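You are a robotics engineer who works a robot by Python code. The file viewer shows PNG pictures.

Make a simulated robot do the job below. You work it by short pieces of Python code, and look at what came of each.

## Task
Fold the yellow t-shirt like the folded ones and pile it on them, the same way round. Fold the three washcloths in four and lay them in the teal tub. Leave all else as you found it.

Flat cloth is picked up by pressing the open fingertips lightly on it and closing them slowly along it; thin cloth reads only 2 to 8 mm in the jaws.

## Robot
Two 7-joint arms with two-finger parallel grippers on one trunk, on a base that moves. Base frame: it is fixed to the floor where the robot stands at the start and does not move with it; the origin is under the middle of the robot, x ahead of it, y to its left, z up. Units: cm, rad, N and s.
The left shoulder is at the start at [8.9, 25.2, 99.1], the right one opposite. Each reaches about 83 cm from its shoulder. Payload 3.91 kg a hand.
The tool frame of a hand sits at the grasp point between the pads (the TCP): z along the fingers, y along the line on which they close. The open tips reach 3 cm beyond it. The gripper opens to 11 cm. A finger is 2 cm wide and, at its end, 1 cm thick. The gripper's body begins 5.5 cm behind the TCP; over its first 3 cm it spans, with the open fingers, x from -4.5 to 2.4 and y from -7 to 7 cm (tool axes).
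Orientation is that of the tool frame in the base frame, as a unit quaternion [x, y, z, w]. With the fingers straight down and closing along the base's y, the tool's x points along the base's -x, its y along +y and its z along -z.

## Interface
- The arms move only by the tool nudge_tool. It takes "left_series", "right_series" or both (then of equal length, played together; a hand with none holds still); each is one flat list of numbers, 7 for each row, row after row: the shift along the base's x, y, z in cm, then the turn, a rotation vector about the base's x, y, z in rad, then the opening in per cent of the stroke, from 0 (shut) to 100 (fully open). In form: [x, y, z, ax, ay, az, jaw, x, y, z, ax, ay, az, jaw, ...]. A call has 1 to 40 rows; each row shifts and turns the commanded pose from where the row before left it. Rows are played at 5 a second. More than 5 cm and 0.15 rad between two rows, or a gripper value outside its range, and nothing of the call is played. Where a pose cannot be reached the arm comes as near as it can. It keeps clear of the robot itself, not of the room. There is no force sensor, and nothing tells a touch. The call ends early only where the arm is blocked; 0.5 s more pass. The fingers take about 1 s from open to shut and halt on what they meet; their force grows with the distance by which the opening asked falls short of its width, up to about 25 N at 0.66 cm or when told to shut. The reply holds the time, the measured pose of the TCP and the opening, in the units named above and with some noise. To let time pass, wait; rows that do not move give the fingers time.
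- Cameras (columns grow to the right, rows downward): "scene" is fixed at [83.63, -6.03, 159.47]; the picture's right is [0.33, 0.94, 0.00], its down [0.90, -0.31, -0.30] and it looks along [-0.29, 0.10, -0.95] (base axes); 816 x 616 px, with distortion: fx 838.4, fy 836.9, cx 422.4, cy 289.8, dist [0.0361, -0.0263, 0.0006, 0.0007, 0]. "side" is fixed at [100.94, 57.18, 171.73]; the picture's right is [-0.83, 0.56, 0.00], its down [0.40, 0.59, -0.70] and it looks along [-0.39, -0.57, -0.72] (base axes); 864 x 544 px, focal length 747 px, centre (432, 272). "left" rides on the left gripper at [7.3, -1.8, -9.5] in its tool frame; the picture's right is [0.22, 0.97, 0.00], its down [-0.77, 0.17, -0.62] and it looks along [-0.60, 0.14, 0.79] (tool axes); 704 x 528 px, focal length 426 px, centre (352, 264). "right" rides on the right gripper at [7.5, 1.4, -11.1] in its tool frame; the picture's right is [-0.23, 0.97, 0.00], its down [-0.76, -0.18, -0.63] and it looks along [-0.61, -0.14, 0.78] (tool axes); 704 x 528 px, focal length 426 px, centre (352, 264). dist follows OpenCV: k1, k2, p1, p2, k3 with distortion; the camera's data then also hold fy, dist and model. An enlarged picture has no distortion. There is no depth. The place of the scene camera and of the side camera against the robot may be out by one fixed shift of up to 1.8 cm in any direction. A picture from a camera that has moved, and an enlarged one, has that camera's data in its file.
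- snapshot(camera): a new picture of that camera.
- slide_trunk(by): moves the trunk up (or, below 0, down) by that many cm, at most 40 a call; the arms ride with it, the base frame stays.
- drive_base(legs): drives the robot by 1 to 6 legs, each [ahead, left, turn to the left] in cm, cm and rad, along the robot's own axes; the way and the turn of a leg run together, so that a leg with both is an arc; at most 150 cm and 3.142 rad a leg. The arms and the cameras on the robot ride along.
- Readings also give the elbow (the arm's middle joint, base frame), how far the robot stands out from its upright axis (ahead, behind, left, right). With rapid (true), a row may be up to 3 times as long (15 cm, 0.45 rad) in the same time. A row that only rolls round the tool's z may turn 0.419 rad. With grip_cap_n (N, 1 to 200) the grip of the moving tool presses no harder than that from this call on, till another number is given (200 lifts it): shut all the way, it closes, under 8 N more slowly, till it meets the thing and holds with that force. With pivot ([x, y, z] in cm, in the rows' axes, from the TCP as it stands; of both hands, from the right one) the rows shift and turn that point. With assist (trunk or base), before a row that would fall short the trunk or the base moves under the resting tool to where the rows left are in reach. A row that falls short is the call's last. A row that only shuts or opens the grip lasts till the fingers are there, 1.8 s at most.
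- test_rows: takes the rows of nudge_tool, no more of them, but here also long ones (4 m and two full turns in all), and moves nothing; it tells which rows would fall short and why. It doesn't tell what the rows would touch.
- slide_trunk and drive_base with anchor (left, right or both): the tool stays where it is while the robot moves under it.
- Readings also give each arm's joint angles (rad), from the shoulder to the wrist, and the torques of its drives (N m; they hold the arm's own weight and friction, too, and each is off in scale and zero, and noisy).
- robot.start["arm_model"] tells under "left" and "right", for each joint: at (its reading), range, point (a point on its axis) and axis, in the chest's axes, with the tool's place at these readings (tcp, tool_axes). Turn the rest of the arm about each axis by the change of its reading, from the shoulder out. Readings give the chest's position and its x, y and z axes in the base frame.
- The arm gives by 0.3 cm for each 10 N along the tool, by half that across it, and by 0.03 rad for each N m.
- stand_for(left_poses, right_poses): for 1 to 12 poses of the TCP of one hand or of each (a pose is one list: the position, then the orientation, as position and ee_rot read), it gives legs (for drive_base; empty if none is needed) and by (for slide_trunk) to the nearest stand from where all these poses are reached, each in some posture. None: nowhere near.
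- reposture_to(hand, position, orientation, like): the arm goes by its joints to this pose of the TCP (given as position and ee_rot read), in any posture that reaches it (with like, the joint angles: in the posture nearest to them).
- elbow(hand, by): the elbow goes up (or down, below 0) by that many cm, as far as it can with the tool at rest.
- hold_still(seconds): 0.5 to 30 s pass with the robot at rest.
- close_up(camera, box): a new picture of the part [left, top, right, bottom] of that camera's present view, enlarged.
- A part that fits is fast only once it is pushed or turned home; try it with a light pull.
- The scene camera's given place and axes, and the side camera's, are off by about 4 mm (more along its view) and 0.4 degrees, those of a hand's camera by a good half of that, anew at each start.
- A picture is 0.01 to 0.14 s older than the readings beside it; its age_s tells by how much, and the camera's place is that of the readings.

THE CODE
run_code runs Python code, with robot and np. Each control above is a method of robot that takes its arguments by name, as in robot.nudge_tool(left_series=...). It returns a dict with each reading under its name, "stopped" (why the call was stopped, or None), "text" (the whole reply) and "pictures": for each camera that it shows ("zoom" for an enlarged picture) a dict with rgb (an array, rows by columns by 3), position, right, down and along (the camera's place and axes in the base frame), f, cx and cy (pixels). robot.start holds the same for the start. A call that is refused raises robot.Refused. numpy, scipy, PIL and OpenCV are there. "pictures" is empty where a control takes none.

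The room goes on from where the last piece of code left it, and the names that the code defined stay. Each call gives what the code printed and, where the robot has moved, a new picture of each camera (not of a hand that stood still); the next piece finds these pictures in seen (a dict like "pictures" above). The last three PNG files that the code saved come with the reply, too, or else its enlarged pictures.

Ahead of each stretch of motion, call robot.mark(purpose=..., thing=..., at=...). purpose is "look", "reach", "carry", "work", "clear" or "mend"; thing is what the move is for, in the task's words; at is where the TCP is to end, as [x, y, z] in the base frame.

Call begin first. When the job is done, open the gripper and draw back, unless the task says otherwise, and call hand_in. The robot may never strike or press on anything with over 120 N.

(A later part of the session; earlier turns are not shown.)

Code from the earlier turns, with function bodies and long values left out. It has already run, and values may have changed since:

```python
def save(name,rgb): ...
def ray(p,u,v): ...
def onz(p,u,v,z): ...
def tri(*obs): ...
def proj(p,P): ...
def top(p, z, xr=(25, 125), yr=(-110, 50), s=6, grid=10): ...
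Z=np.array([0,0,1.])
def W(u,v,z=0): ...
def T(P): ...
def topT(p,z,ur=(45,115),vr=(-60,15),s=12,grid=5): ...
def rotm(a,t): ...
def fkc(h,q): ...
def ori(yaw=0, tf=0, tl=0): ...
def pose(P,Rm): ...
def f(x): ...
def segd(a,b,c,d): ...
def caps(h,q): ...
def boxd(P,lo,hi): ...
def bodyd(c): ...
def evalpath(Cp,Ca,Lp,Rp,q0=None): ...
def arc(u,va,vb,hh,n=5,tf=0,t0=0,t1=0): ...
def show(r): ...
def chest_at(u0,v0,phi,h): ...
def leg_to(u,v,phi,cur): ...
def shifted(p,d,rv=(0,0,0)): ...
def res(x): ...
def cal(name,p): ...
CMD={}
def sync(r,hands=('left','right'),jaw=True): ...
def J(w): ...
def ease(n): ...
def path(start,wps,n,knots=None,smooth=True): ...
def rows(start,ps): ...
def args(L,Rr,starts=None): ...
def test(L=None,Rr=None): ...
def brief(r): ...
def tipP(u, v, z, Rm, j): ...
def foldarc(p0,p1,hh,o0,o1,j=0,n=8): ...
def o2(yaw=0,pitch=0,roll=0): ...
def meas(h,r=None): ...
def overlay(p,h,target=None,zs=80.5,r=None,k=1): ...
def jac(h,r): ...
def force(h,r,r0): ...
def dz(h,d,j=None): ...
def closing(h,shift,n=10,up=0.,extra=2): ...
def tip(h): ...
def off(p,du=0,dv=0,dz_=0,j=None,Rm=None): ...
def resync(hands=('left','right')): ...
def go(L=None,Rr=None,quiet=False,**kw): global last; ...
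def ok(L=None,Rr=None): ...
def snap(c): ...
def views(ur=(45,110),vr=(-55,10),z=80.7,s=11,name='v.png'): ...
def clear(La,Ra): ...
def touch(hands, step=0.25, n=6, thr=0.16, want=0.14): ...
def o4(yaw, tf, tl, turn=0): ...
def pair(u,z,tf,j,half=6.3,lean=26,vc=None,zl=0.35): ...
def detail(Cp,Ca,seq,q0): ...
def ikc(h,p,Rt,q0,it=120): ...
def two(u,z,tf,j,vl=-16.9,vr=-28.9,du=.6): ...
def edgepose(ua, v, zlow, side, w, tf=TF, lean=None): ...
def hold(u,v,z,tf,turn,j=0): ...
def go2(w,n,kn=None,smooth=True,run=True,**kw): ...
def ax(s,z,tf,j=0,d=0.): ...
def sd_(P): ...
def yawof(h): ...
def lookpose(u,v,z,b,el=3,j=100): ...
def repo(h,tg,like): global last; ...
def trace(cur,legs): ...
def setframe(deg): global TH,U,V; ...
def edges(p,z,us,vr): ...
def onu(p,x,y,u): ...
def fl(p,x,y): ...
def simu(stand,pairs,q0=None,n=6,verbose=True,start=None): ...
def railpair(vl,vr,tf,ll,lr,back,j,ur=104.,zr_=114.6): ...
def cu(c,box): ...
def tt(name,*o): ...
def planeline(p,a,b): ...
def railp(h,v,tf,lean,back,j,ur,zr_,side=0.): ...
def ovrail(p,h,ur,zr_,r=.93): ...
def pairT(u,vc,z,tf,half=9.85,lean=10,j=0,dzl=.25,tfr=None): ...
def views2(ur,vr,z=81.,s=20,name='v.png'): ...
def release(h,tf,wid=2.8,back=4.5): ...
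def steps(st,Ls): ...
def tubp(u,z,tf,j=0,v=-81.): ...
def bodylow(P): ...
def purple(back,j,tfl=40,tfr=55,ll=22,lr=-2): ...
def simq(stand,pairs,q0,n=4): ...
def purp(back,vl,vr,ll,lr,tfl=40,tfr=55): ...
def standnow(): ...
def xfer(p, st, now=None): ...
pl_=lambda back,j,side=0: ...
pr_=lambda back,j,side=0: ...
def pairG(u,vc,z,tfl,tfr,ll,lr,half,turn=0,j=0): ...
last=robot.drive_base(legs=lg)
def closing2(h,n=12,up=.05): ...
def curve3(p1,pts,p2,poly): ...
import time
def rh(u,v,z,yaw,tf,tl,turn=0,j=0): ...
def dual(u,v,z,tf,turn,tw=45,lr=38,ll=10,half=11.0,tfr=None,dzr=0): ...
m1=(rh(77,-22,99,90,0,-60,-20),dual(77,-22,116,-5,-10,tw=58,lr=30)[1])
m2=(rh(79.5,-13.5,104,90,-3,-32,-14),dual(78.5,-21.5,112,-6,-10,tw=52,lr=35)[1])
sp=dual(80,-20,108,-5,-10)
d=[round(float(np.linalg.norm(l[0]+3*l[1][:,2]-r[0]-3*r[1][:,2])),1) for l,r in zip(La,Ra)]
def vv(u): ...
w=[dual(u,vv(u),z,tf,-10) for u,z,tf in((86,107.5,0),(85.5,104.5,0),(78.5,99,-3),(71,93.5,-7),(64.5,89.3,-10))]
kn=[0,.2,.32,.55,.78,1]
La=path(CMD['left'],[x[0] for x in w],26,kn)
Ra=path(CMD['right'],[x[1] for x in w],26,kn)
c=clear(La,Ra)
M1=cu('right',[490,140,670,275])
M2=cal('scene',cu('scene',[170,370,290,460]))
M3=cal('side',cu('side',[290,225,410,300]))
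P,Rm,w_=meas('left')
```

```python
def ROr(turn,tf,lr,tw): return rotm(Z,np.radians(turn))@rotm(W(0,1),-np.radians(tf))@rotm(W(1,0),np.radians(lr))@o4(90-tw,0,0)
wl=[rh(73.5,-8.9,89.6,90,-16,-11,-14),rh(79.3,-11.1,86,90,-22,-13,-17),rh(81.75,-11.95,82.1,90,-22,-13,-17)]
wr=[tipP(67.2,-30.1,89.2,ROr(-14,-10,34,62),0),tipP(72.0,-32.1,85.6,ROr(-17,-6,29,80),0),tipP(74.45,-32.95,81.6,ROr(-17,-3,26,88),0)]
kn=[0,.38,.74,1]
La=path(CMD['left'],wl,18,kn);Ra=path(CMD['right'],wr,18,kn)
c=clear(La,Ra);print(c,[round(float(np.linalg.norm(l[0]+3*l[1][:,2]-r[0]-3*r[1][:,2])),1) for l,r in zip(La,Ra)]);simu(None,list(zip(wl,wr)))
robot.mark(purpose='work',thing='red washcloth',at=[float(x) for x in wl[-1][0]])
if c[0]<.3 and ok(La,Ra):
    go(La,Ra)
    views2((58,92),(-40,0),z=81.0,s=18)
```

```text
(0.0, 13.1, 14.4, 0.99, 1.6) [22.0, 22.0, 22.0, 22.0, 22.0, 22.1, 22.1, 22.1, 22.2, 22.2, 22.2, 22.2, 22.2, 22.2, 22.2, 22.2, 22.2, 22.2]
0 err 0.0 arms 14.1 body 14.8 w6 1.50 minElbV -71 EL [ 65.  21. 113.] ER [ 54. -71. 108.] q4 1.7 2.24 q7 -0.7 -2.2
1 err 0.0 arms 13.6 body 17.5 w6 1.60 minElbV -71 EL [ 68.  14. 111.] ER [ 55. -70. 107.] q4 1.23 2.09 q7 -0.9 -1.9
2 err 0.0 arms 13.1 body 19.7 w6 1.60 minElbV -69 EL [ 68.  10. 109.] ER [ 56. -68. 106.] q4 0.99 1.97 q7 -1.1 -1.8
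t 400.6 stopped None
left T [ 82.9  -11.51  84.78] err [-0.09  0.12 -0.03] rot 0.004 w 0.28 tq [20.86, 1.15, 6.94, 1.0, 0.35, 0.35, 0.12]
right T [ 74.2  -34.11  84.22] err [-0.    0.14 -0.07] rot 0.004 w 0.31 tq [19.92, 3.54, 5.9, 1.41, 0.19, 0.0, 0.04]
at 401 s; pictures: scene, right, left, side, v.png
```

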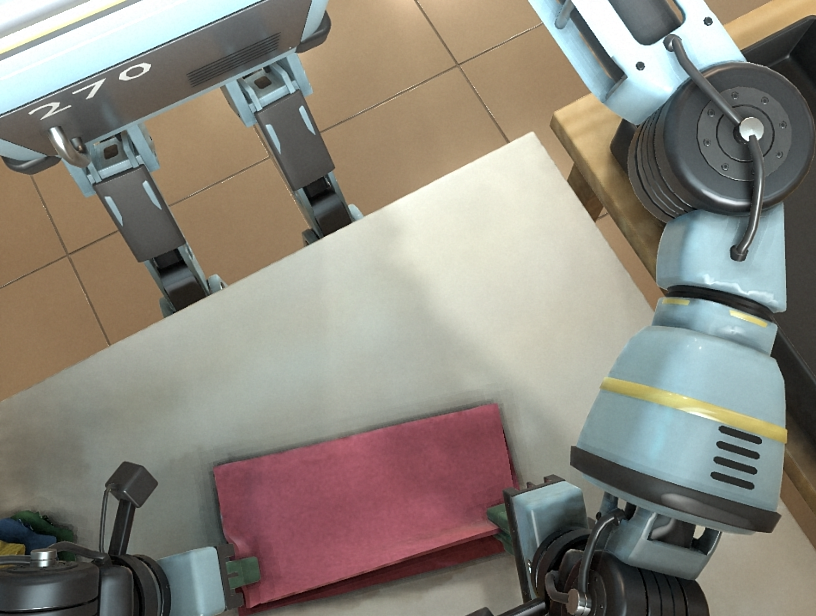

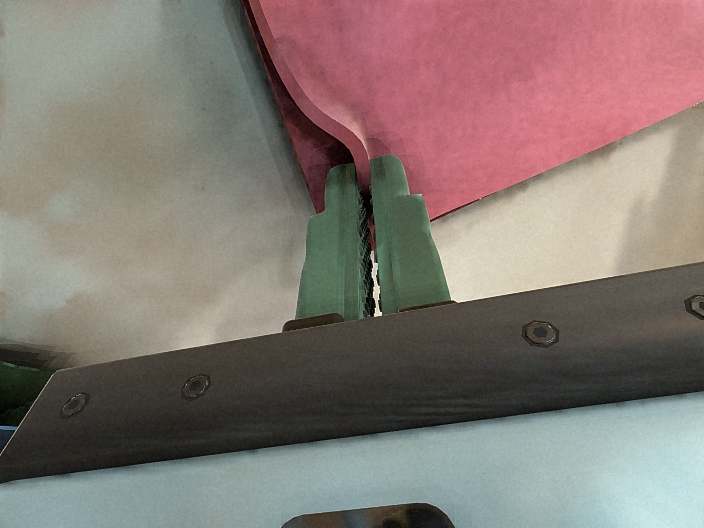

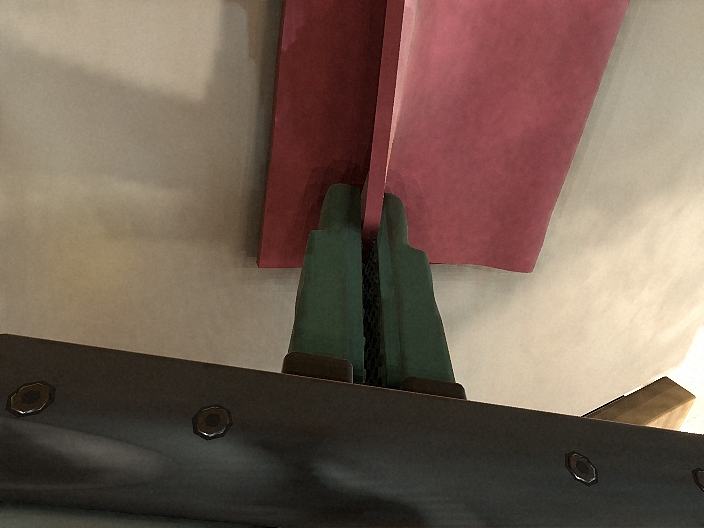

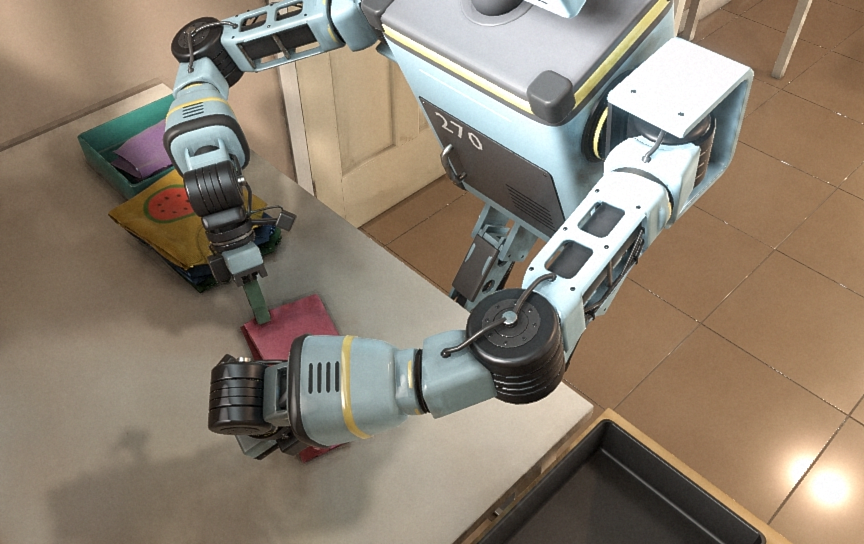

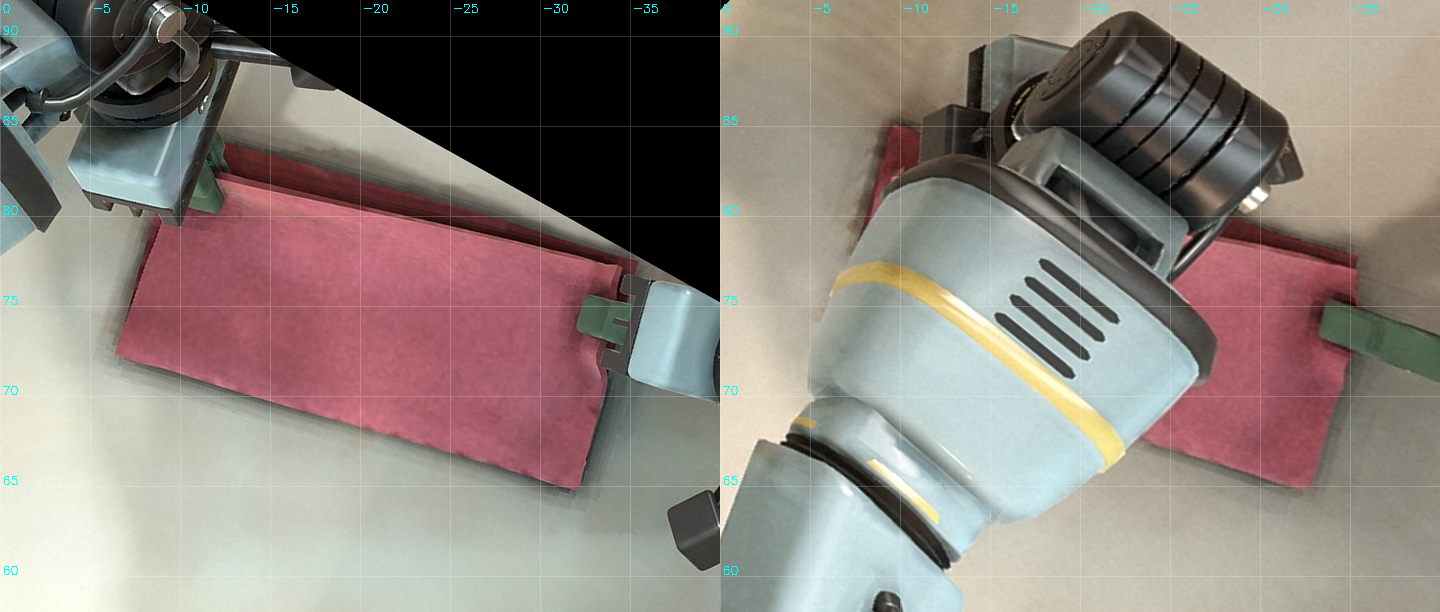

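```python
f_=W(.956,-.293);l_=W(.293,.956)
p=CMD['left'];la=(p[0]+f_*.3+Z*.45,p[1],J(2.6));lb=(la[0]+f_*3+Z*1.2,o4(90,-15,-13,-17),J(3.2))
p=CMD['right'];ra=(p[0]+Z*.55,p[1],J(2.4));rb=(ra[0]-l_*1.8+Z*1.5,ROr(-17,-2,22,90),J(3))
lpark=tipP(78,1,103,o4(90,20,-10),46);rhov=tipP(74.6,-21,89,o2(-16.5,0,0),J(5))
kn=[0,.22,.45,1]
La=path(CMD['left'],[la],4,smooth=False)+path(la,[lb,(lb[0]+W(0,2,6),o4(90,-5,-13,-13),35),lpark],18,kn)
Ra=path(CMD['right'],[ra],4,smooth=False)+path(ra,[rb,(rb[0]+l_*1.5+Z*4.5,ROr(-17,0,14,90),J(4)),rhov],18,kn)
c=clear(La,Ra);print(c,steps(CMD['left'],La),steps(CMD['right'],Ra))
if c[0]<.3 and c[1]>2.5 and ok(La,Ra):
    robot.mark(purpose='reach',thing='red washcloth',at=[float(x) for x in W(75,-21,83.5)])
    go(La,Ra);views2((58,92),(-40,0),z=81.0,s=18)
    save('a.png',topT(snap('right'),81.0,(58,92),(-40,0),18))
```

```text
(0.0, 9.7, 16.9, 0.9, 1.6) (2.55, 0.069) (1.83, 0.046)
t 405.6 stopped None
left T [ 76.92   1.66 105.79] err [-0.07  0.14  0.01] rot 0.006 w 5.02 tq [13.35, -1.48, 8.54, -0.91, 0.16, -0.2, 0.02]
right T [ 74.55 -20.84  91.91] err [-0.05  0.16 -0.09] rot 0.005 w 4.96 tq [24.24, 0.26, 6.81, 0.89, 0.0, -0.07, -0.03]
at 406 s; pictures: scene, right, left, side, v.png, a.png
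```

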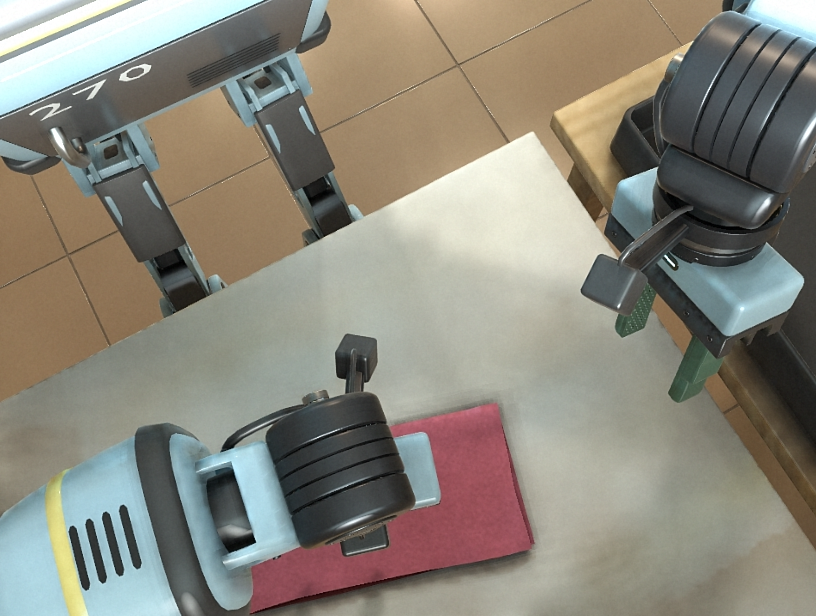

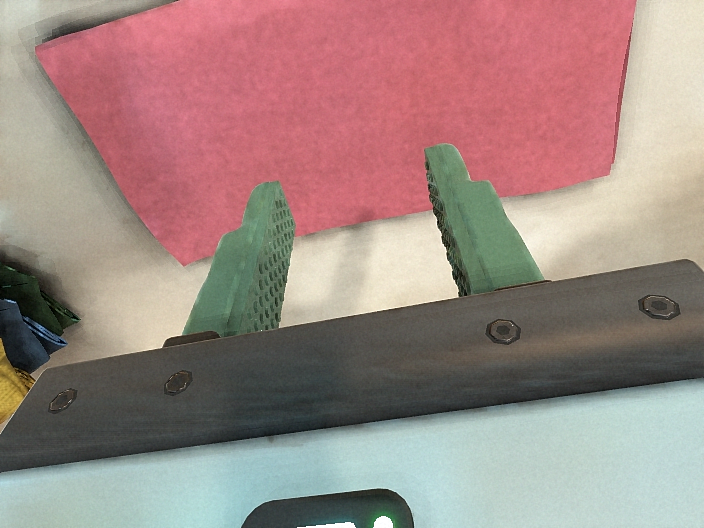

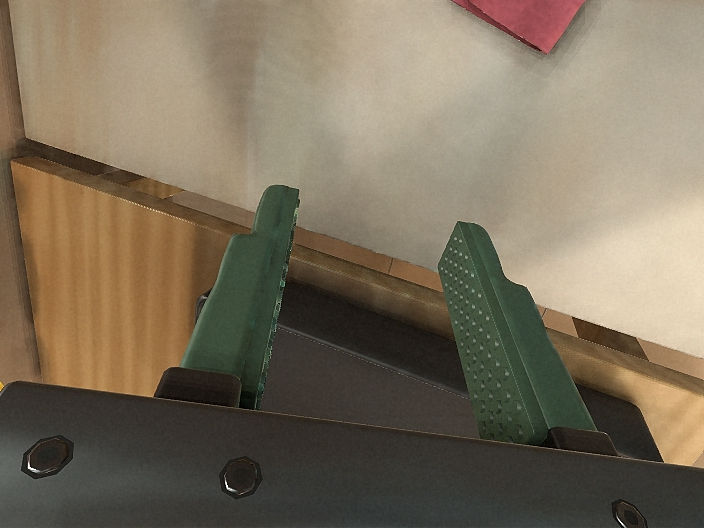

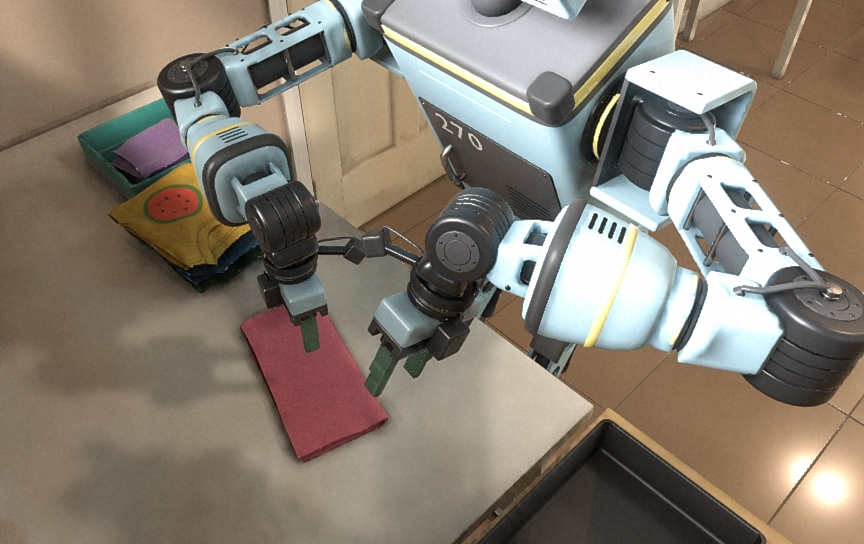

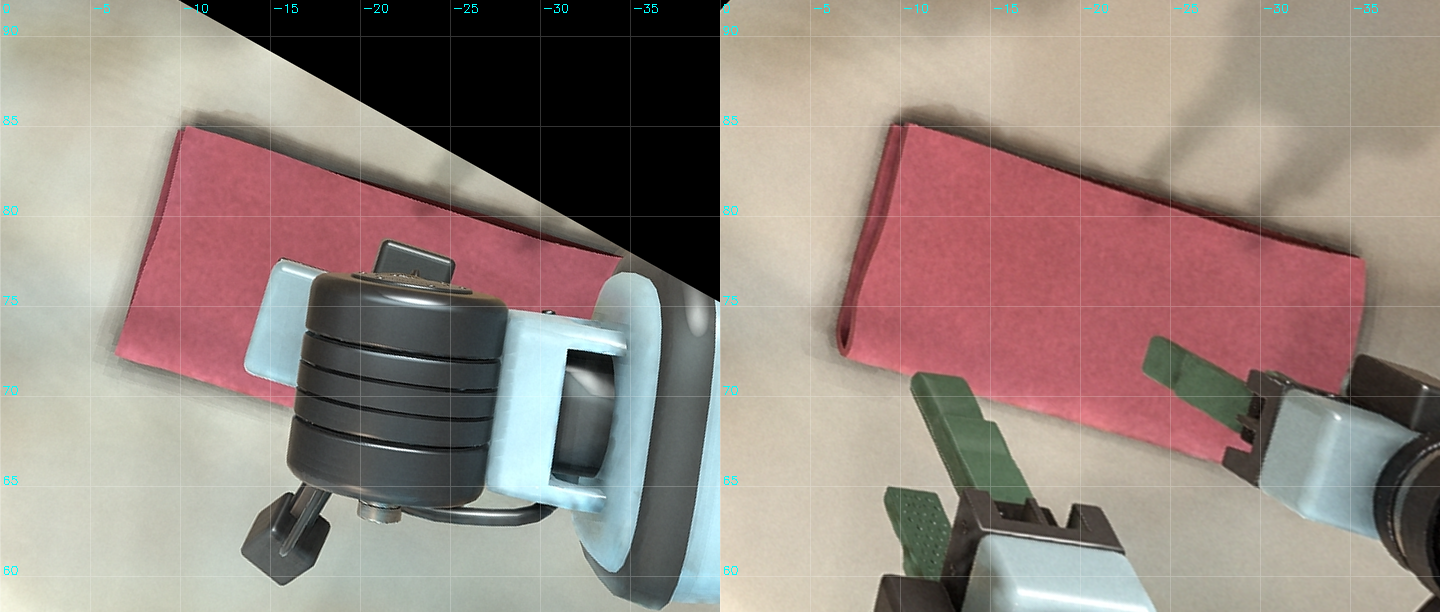

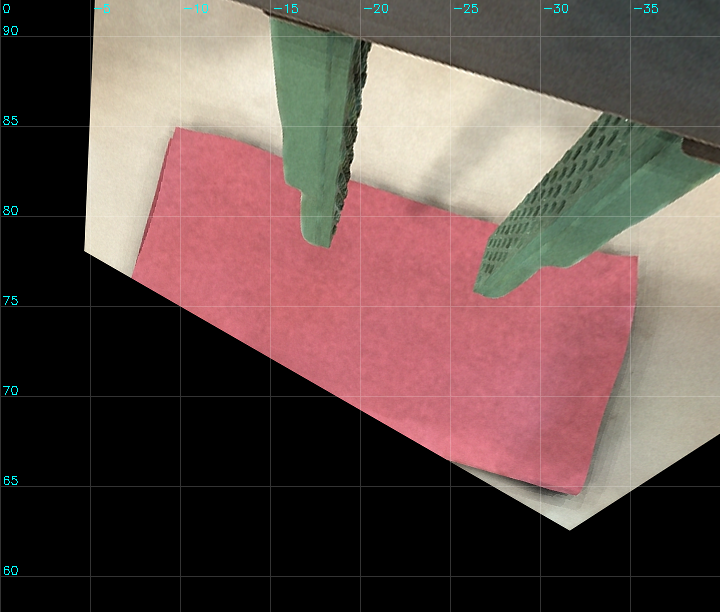

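```python
g=tipP(74.95,-20.8,80.35,o2(-16.5,0,0),J(5));rf=last
Ra=path(CMD['right'],[off(g,0,0,1.5),g],11,[0,.62,1])
if ok(None,Ra):
    go(None,Ra);F=force('right',last,rf);lag=last['right_position'][2]-CMD['right'][0][2];print(F.round(1),lag)
    if lag<.08:print(touch(['right'],step=.15,n=3,thr=.1))
    robot.mark(purpose='work',thing='red washcloth',at=[float(x) for x in CMD['right'][0]])
    go(None,closing2('right',up=0));print(force('right',last,rf).round(1))
    s1=cu('side',[190,290,430,470]);save('a.png',s1['rgb'])
```

```text
t 408.0 stopped None
left T [ 76.89   1.66 105.79] err [-0.1   0.14  0.01] rot 0.006 w 5.02 tq [12.92, -0.8, 8.75, -0.87, 0.02, -0.28, 0.08]
right T [ 74.94 -20.71  83.47] err [-0.01  0.09  0.12] rot 0.006 w 4.93 tq [21.38, -0.93, 5.14, 0.67, -0.12, -0.19, -0.02]
[ 0.  -3.1  7. ] 0.12000000000000455
t 413.2 stopped None
left T [ 76.89   1.66 105.79] err [-0.1   0.14  0.01] rot 0.006 w 5.02 tq [13.15, -0.98, 8.73, -0.58, 0.06, -0.27, 0.07]
right T [ 74.9  -20.65  83.43] err [-0.05  0.15  0.08] rot 0.005 w 1.05 tq [22.09, -0.66, 5.35, 0.94, 0.0, -0.14, 0.01]
[ 0.7 -2.   5. ]
at 413 s; pictures: scene, right, side, a.png
```

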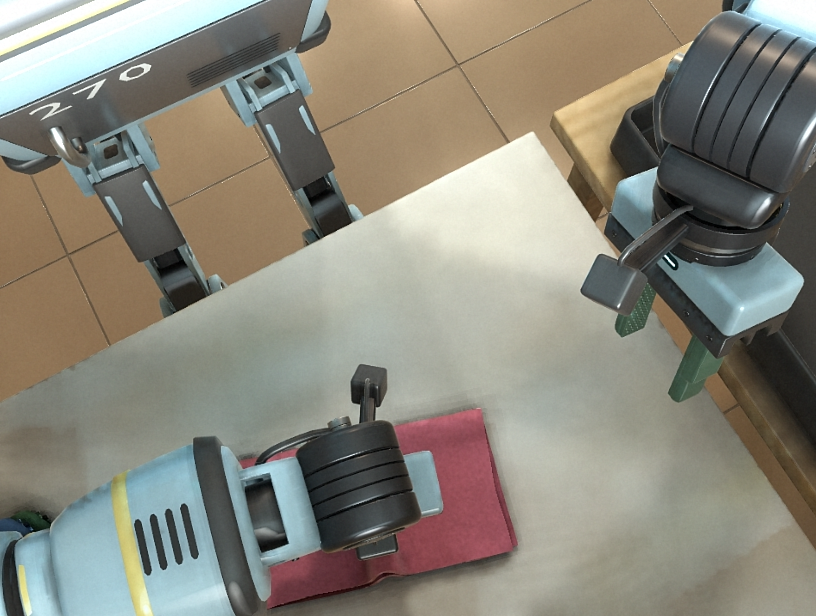

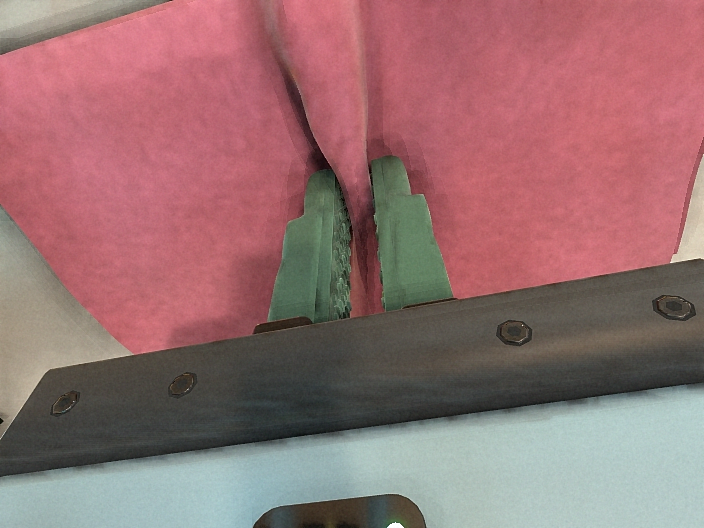

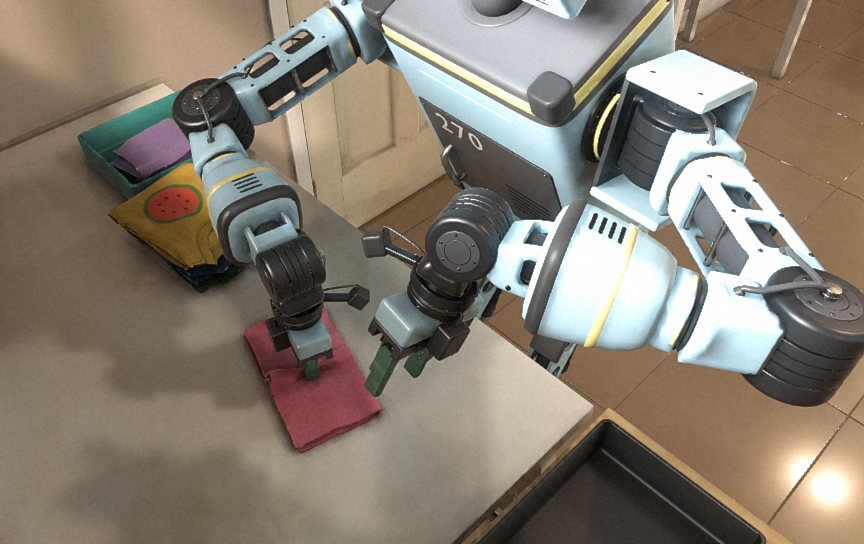

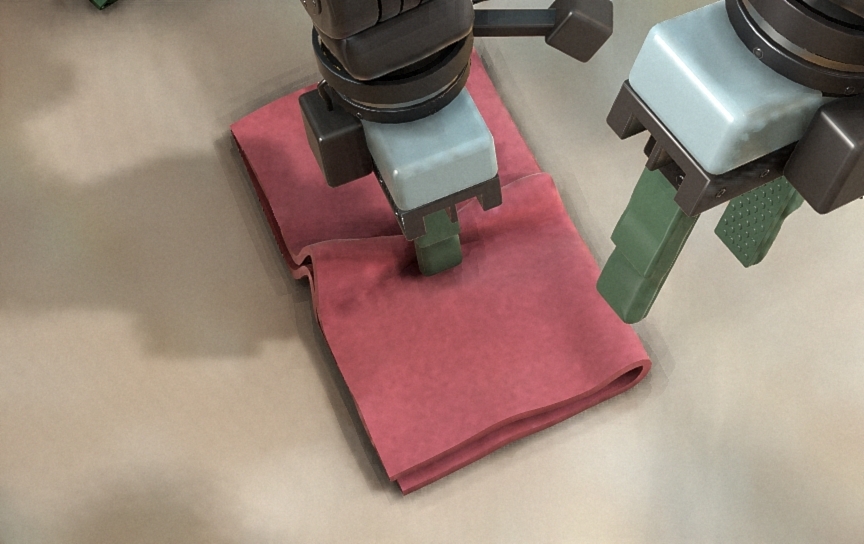

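```python
hv=tubp(80,101,20)
w=[tipP(74.95,-20.8,92,o2(-16.5,0,0),0),tipP(75,-23,99,o2(-22,0,0),0),tipP(75.5,-34,103.5,o4(-42,3,0),0),tipP(77,-58,103.5,o4(-70,10,0),0),hv]
Ra=path(CMD['right'],w,35,[0,.27,.39,.53,.75,1])
c=clear(None,Ra);print(c,steps(CMD['right'],Ra))
robot.mark(purpose='carry',thing='red washcloth',at=[float(x) for x in W(58,-81,88.5)])
if ok(None,Ra):
    go(None,Ra);print(T(last['right_elbow']))
    s1=cu('side',[40,40,280,220]);save('a.png',s1['rgb']);N1r=snap('right');N1s=cal('side',cu('side',[100,110,220,190]));N1z=cu('right',[0,0,400,300])
    save('c.png',N1z['rgb'])
    save('b.png',np.hstack([topT(N1r,84.5,(48,80),(-96,-66),22),topT(N1s,84.5,(48,80),(-96,-66),22)]))
```

```text
(0.0, 8.7, 16.7, 1.42, 1.8) (4.34, 0.099)
t 420.6 stopped None
left T [ 76.92   1.65 105.75] err [-0.07  0.13 -0.03] rot 0.006 w 5.02 tq [13.27, -1.36, 8.68, -0.86, 0.07, -0.24, 0.1]
right T [ 78.98 -80.95 103.8 ] err [ 0.01  0.05 -0.02] rot 0.005 w 0.87 tq [14.4, 1.97, 7.02, 0.35, -0.04, -0.3, 0.11]
[ 42.26 -77.33 116.1 ]
at 422 s; pictures: scene, right, side, a.png, c.png, b.png
```

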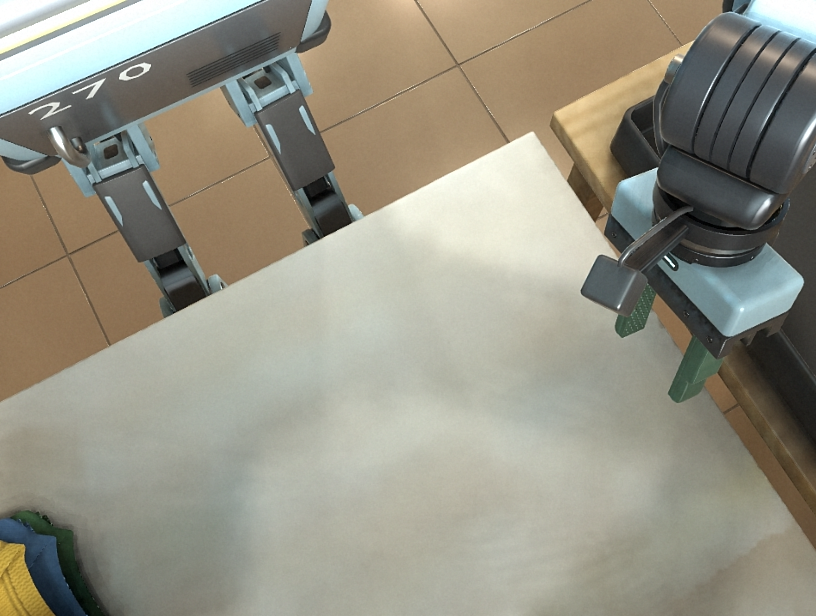

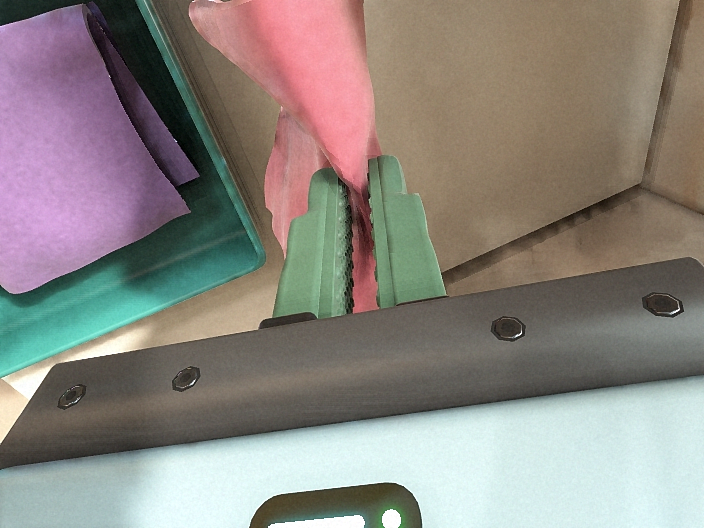

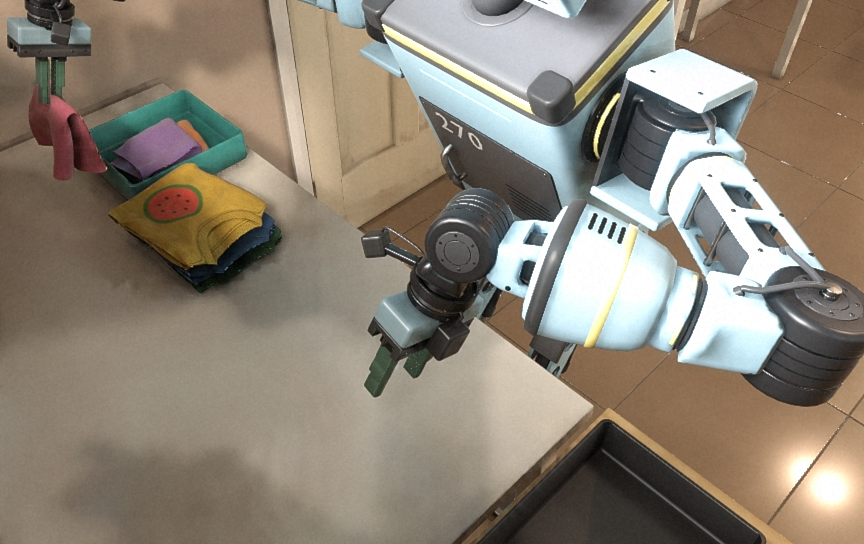

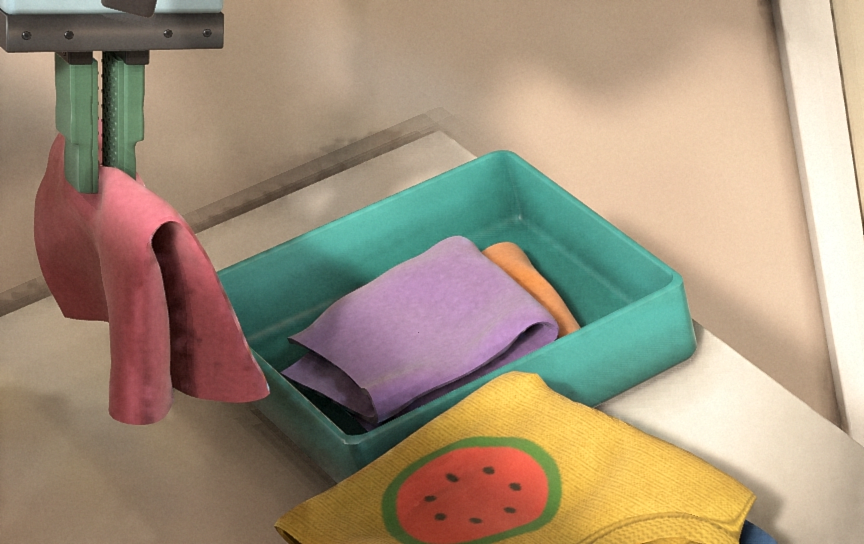

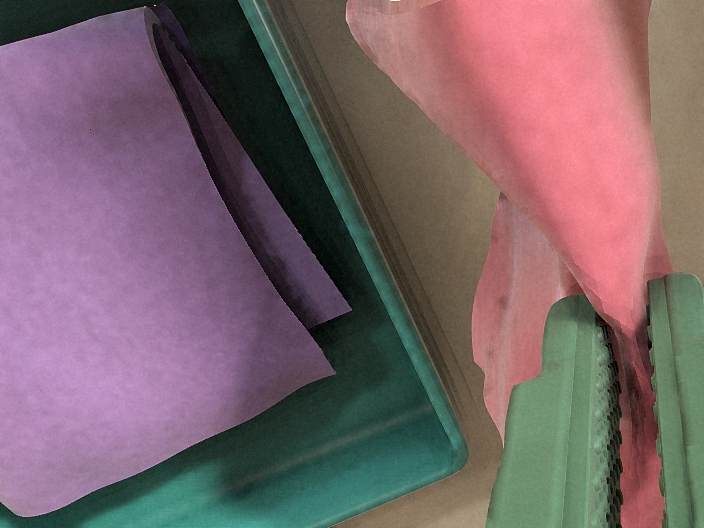

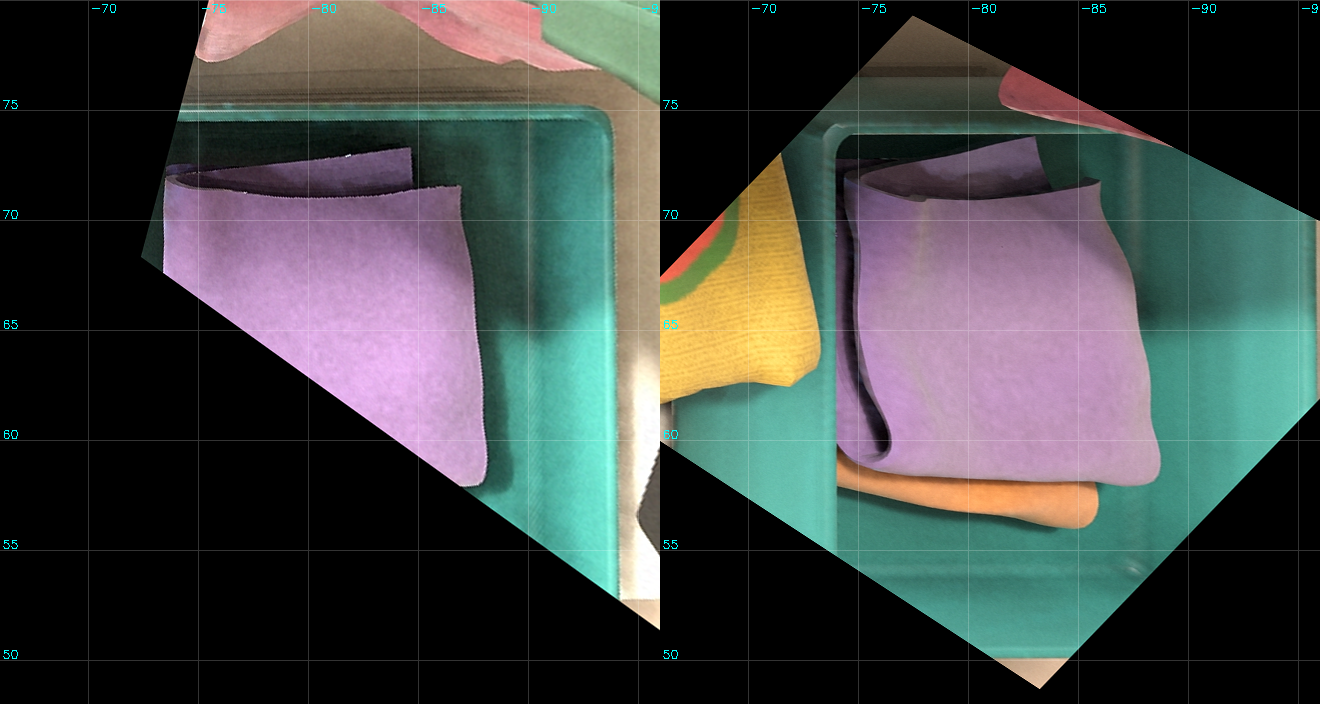

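```python
tb=lambda u,z,tf,j=0:tubp(u,z,tf,j,v=-81.3)
w=[tb(82.5,99.3,30),tb(80.5,96.2,42),tb(73,93.3,56),tb(66,91.6,58),tb(62.6,90.2,57),tb(60.9,88.5,55),tb(60.3,86.9,54)]
Ra=path(CMD['right'],w,32)
c=clear(None,Ra);print(c,steps(CMD['right'],Ra),min(bodylow(x) for x in Ra))
if c[0]<.3 and ok(None,Ra):
    go(None,Ra)
    z3=cu('side',[95,100,225,190]);save('c.png',z3['rgb'])
    save('b.png',np.hstack([topT(snap('right'),86,(48,80),(-96,-66),22),topT(cal('side',z3),86,(48,80),(-96,-66),22)]))
```

```text
(0.0, 38.4, 16.9, 1.42, 1.39) (1.71, 0.043) 2.069605108933658
t 429.2 stopped None
left T [ 76.92   1.65 105.75] err [-0.07  0.13 -0.03] rot 0.006 w 5.02 tq [13.15, -1.04, 8.47, -0.79, 0.06, -0.27, 0.07]
right T [ 57.87 -81.24  88.69] err [-0.01  0.06  0.03] rot 0.008 w 0.84 tq [-4.25, -0.6, 5.95, 1.19, 0.13, -0.38, -0.05]
at 429 s; pictures: scene, right, side, c.png, b.png
```

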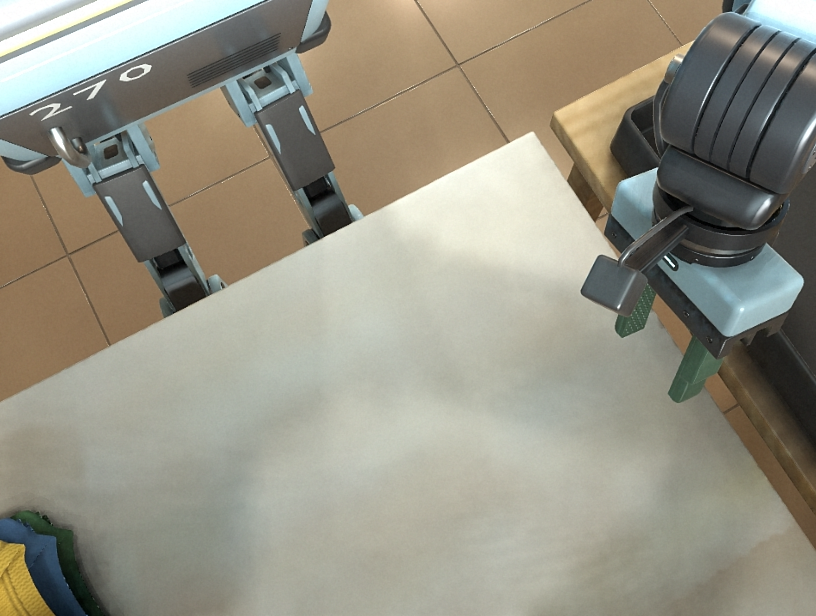

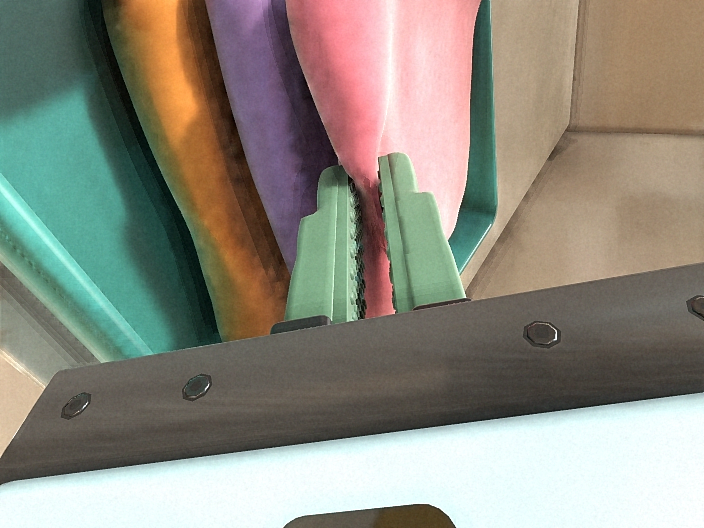

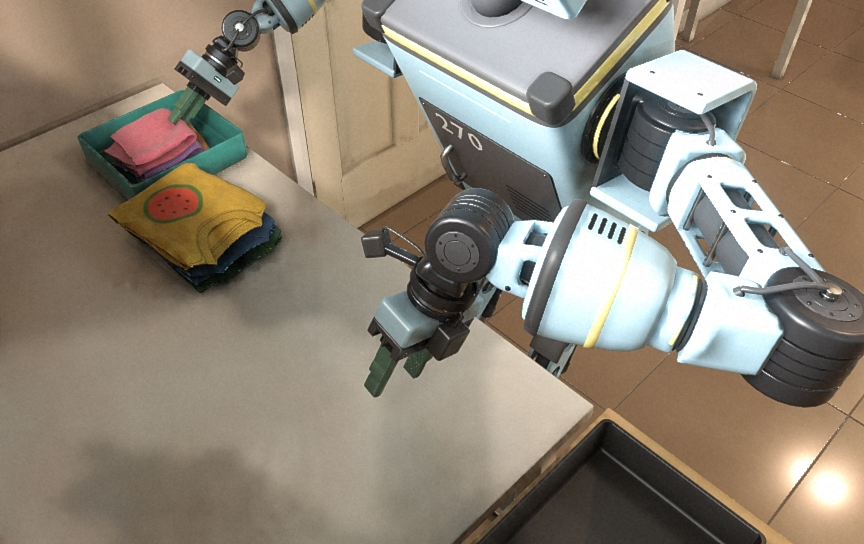

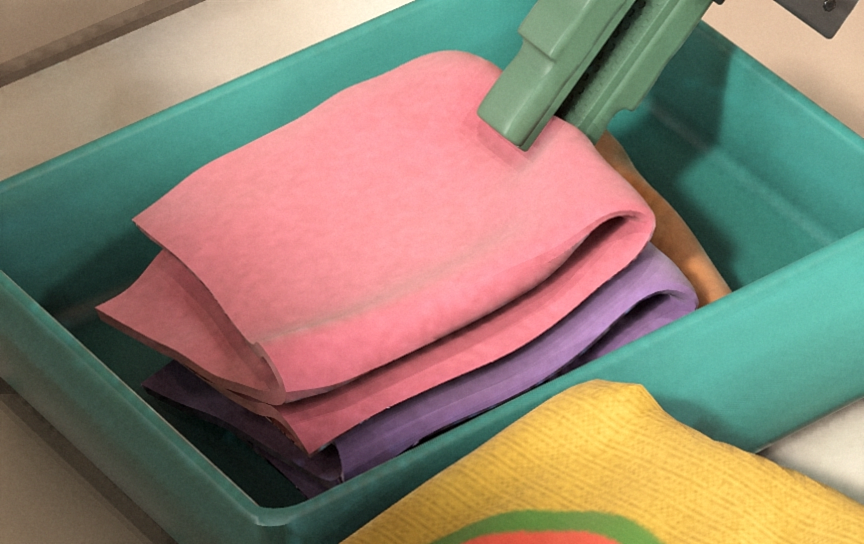

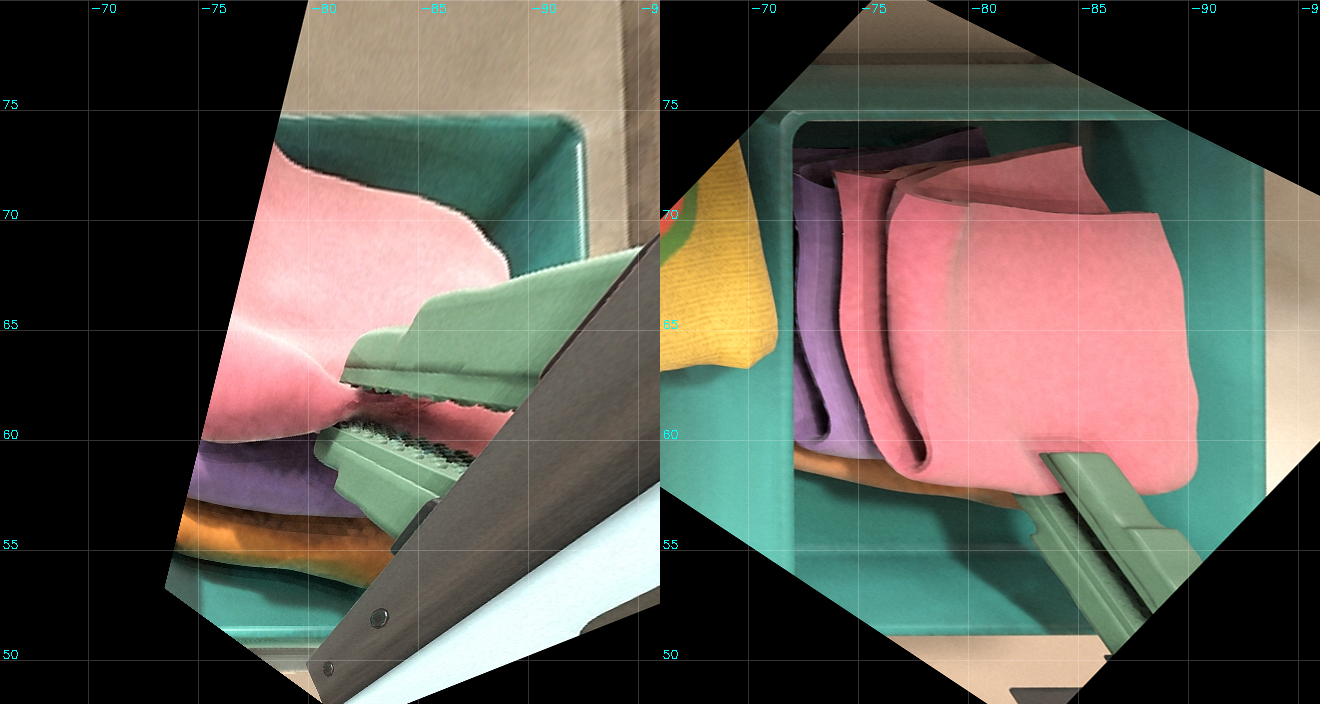

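```python
r1,ra,rb=release('right',54,wid=3.0,back=3.2);rb=off(rb,0,0,1.3)
w=[rb,tubp(57,95,42,J(4),v=-80),tubp(62,106,15,100,v=-74)]
Ra=r1+path(ra,w,20,[0,.25,.55,1])
c=clear(None,Ra);print(c,steps(CMD['right'],Ra),min(bodylow(x) for x in Ra))
robot.mark(purpose='clear',thing='red washcloth',at=[float(x) for x in w[-1][0]])
if c[0]<.3 and ok(None,Ra):
    go(None,Ra)
    O1s=cal('side',cu('side',[95,100,225,190]));save('c.png',O1s['rgb']);O1r=snap('right');O1z=cu('right',[190,40,530,295]);save('a.png',O1z['rgb'])
    save('b.png',np.hstack([topT(O1r,86,(48,80),(-96,-66),22),topT(O1s,86,(48,80),(-96,-66),22)]))
```

```text
(0.0, 38.4, 16.9, 1.96, 1.38) (1.89, 0.07) 1.9623609155799642
t 434.6 stopped None
left T [ 76.92   1.65 105.76] err [-0.07  0.13 -0.02] rot 0.006 w 5.02 tq [13.13, -0.52, 8.61, -0.65, 0.07, -0.29, 0.07]
right T [ 61.21 -73.89 108.78] err [-0.02  0.11 -0.12] rot 0.007 w 10.97 tq [3.45, 9.87, 5.73, -2.7, -0.07, -0.26, -0.01]
at 435 s; pictures: scene, right, side, c.png, a.png, b.png
```

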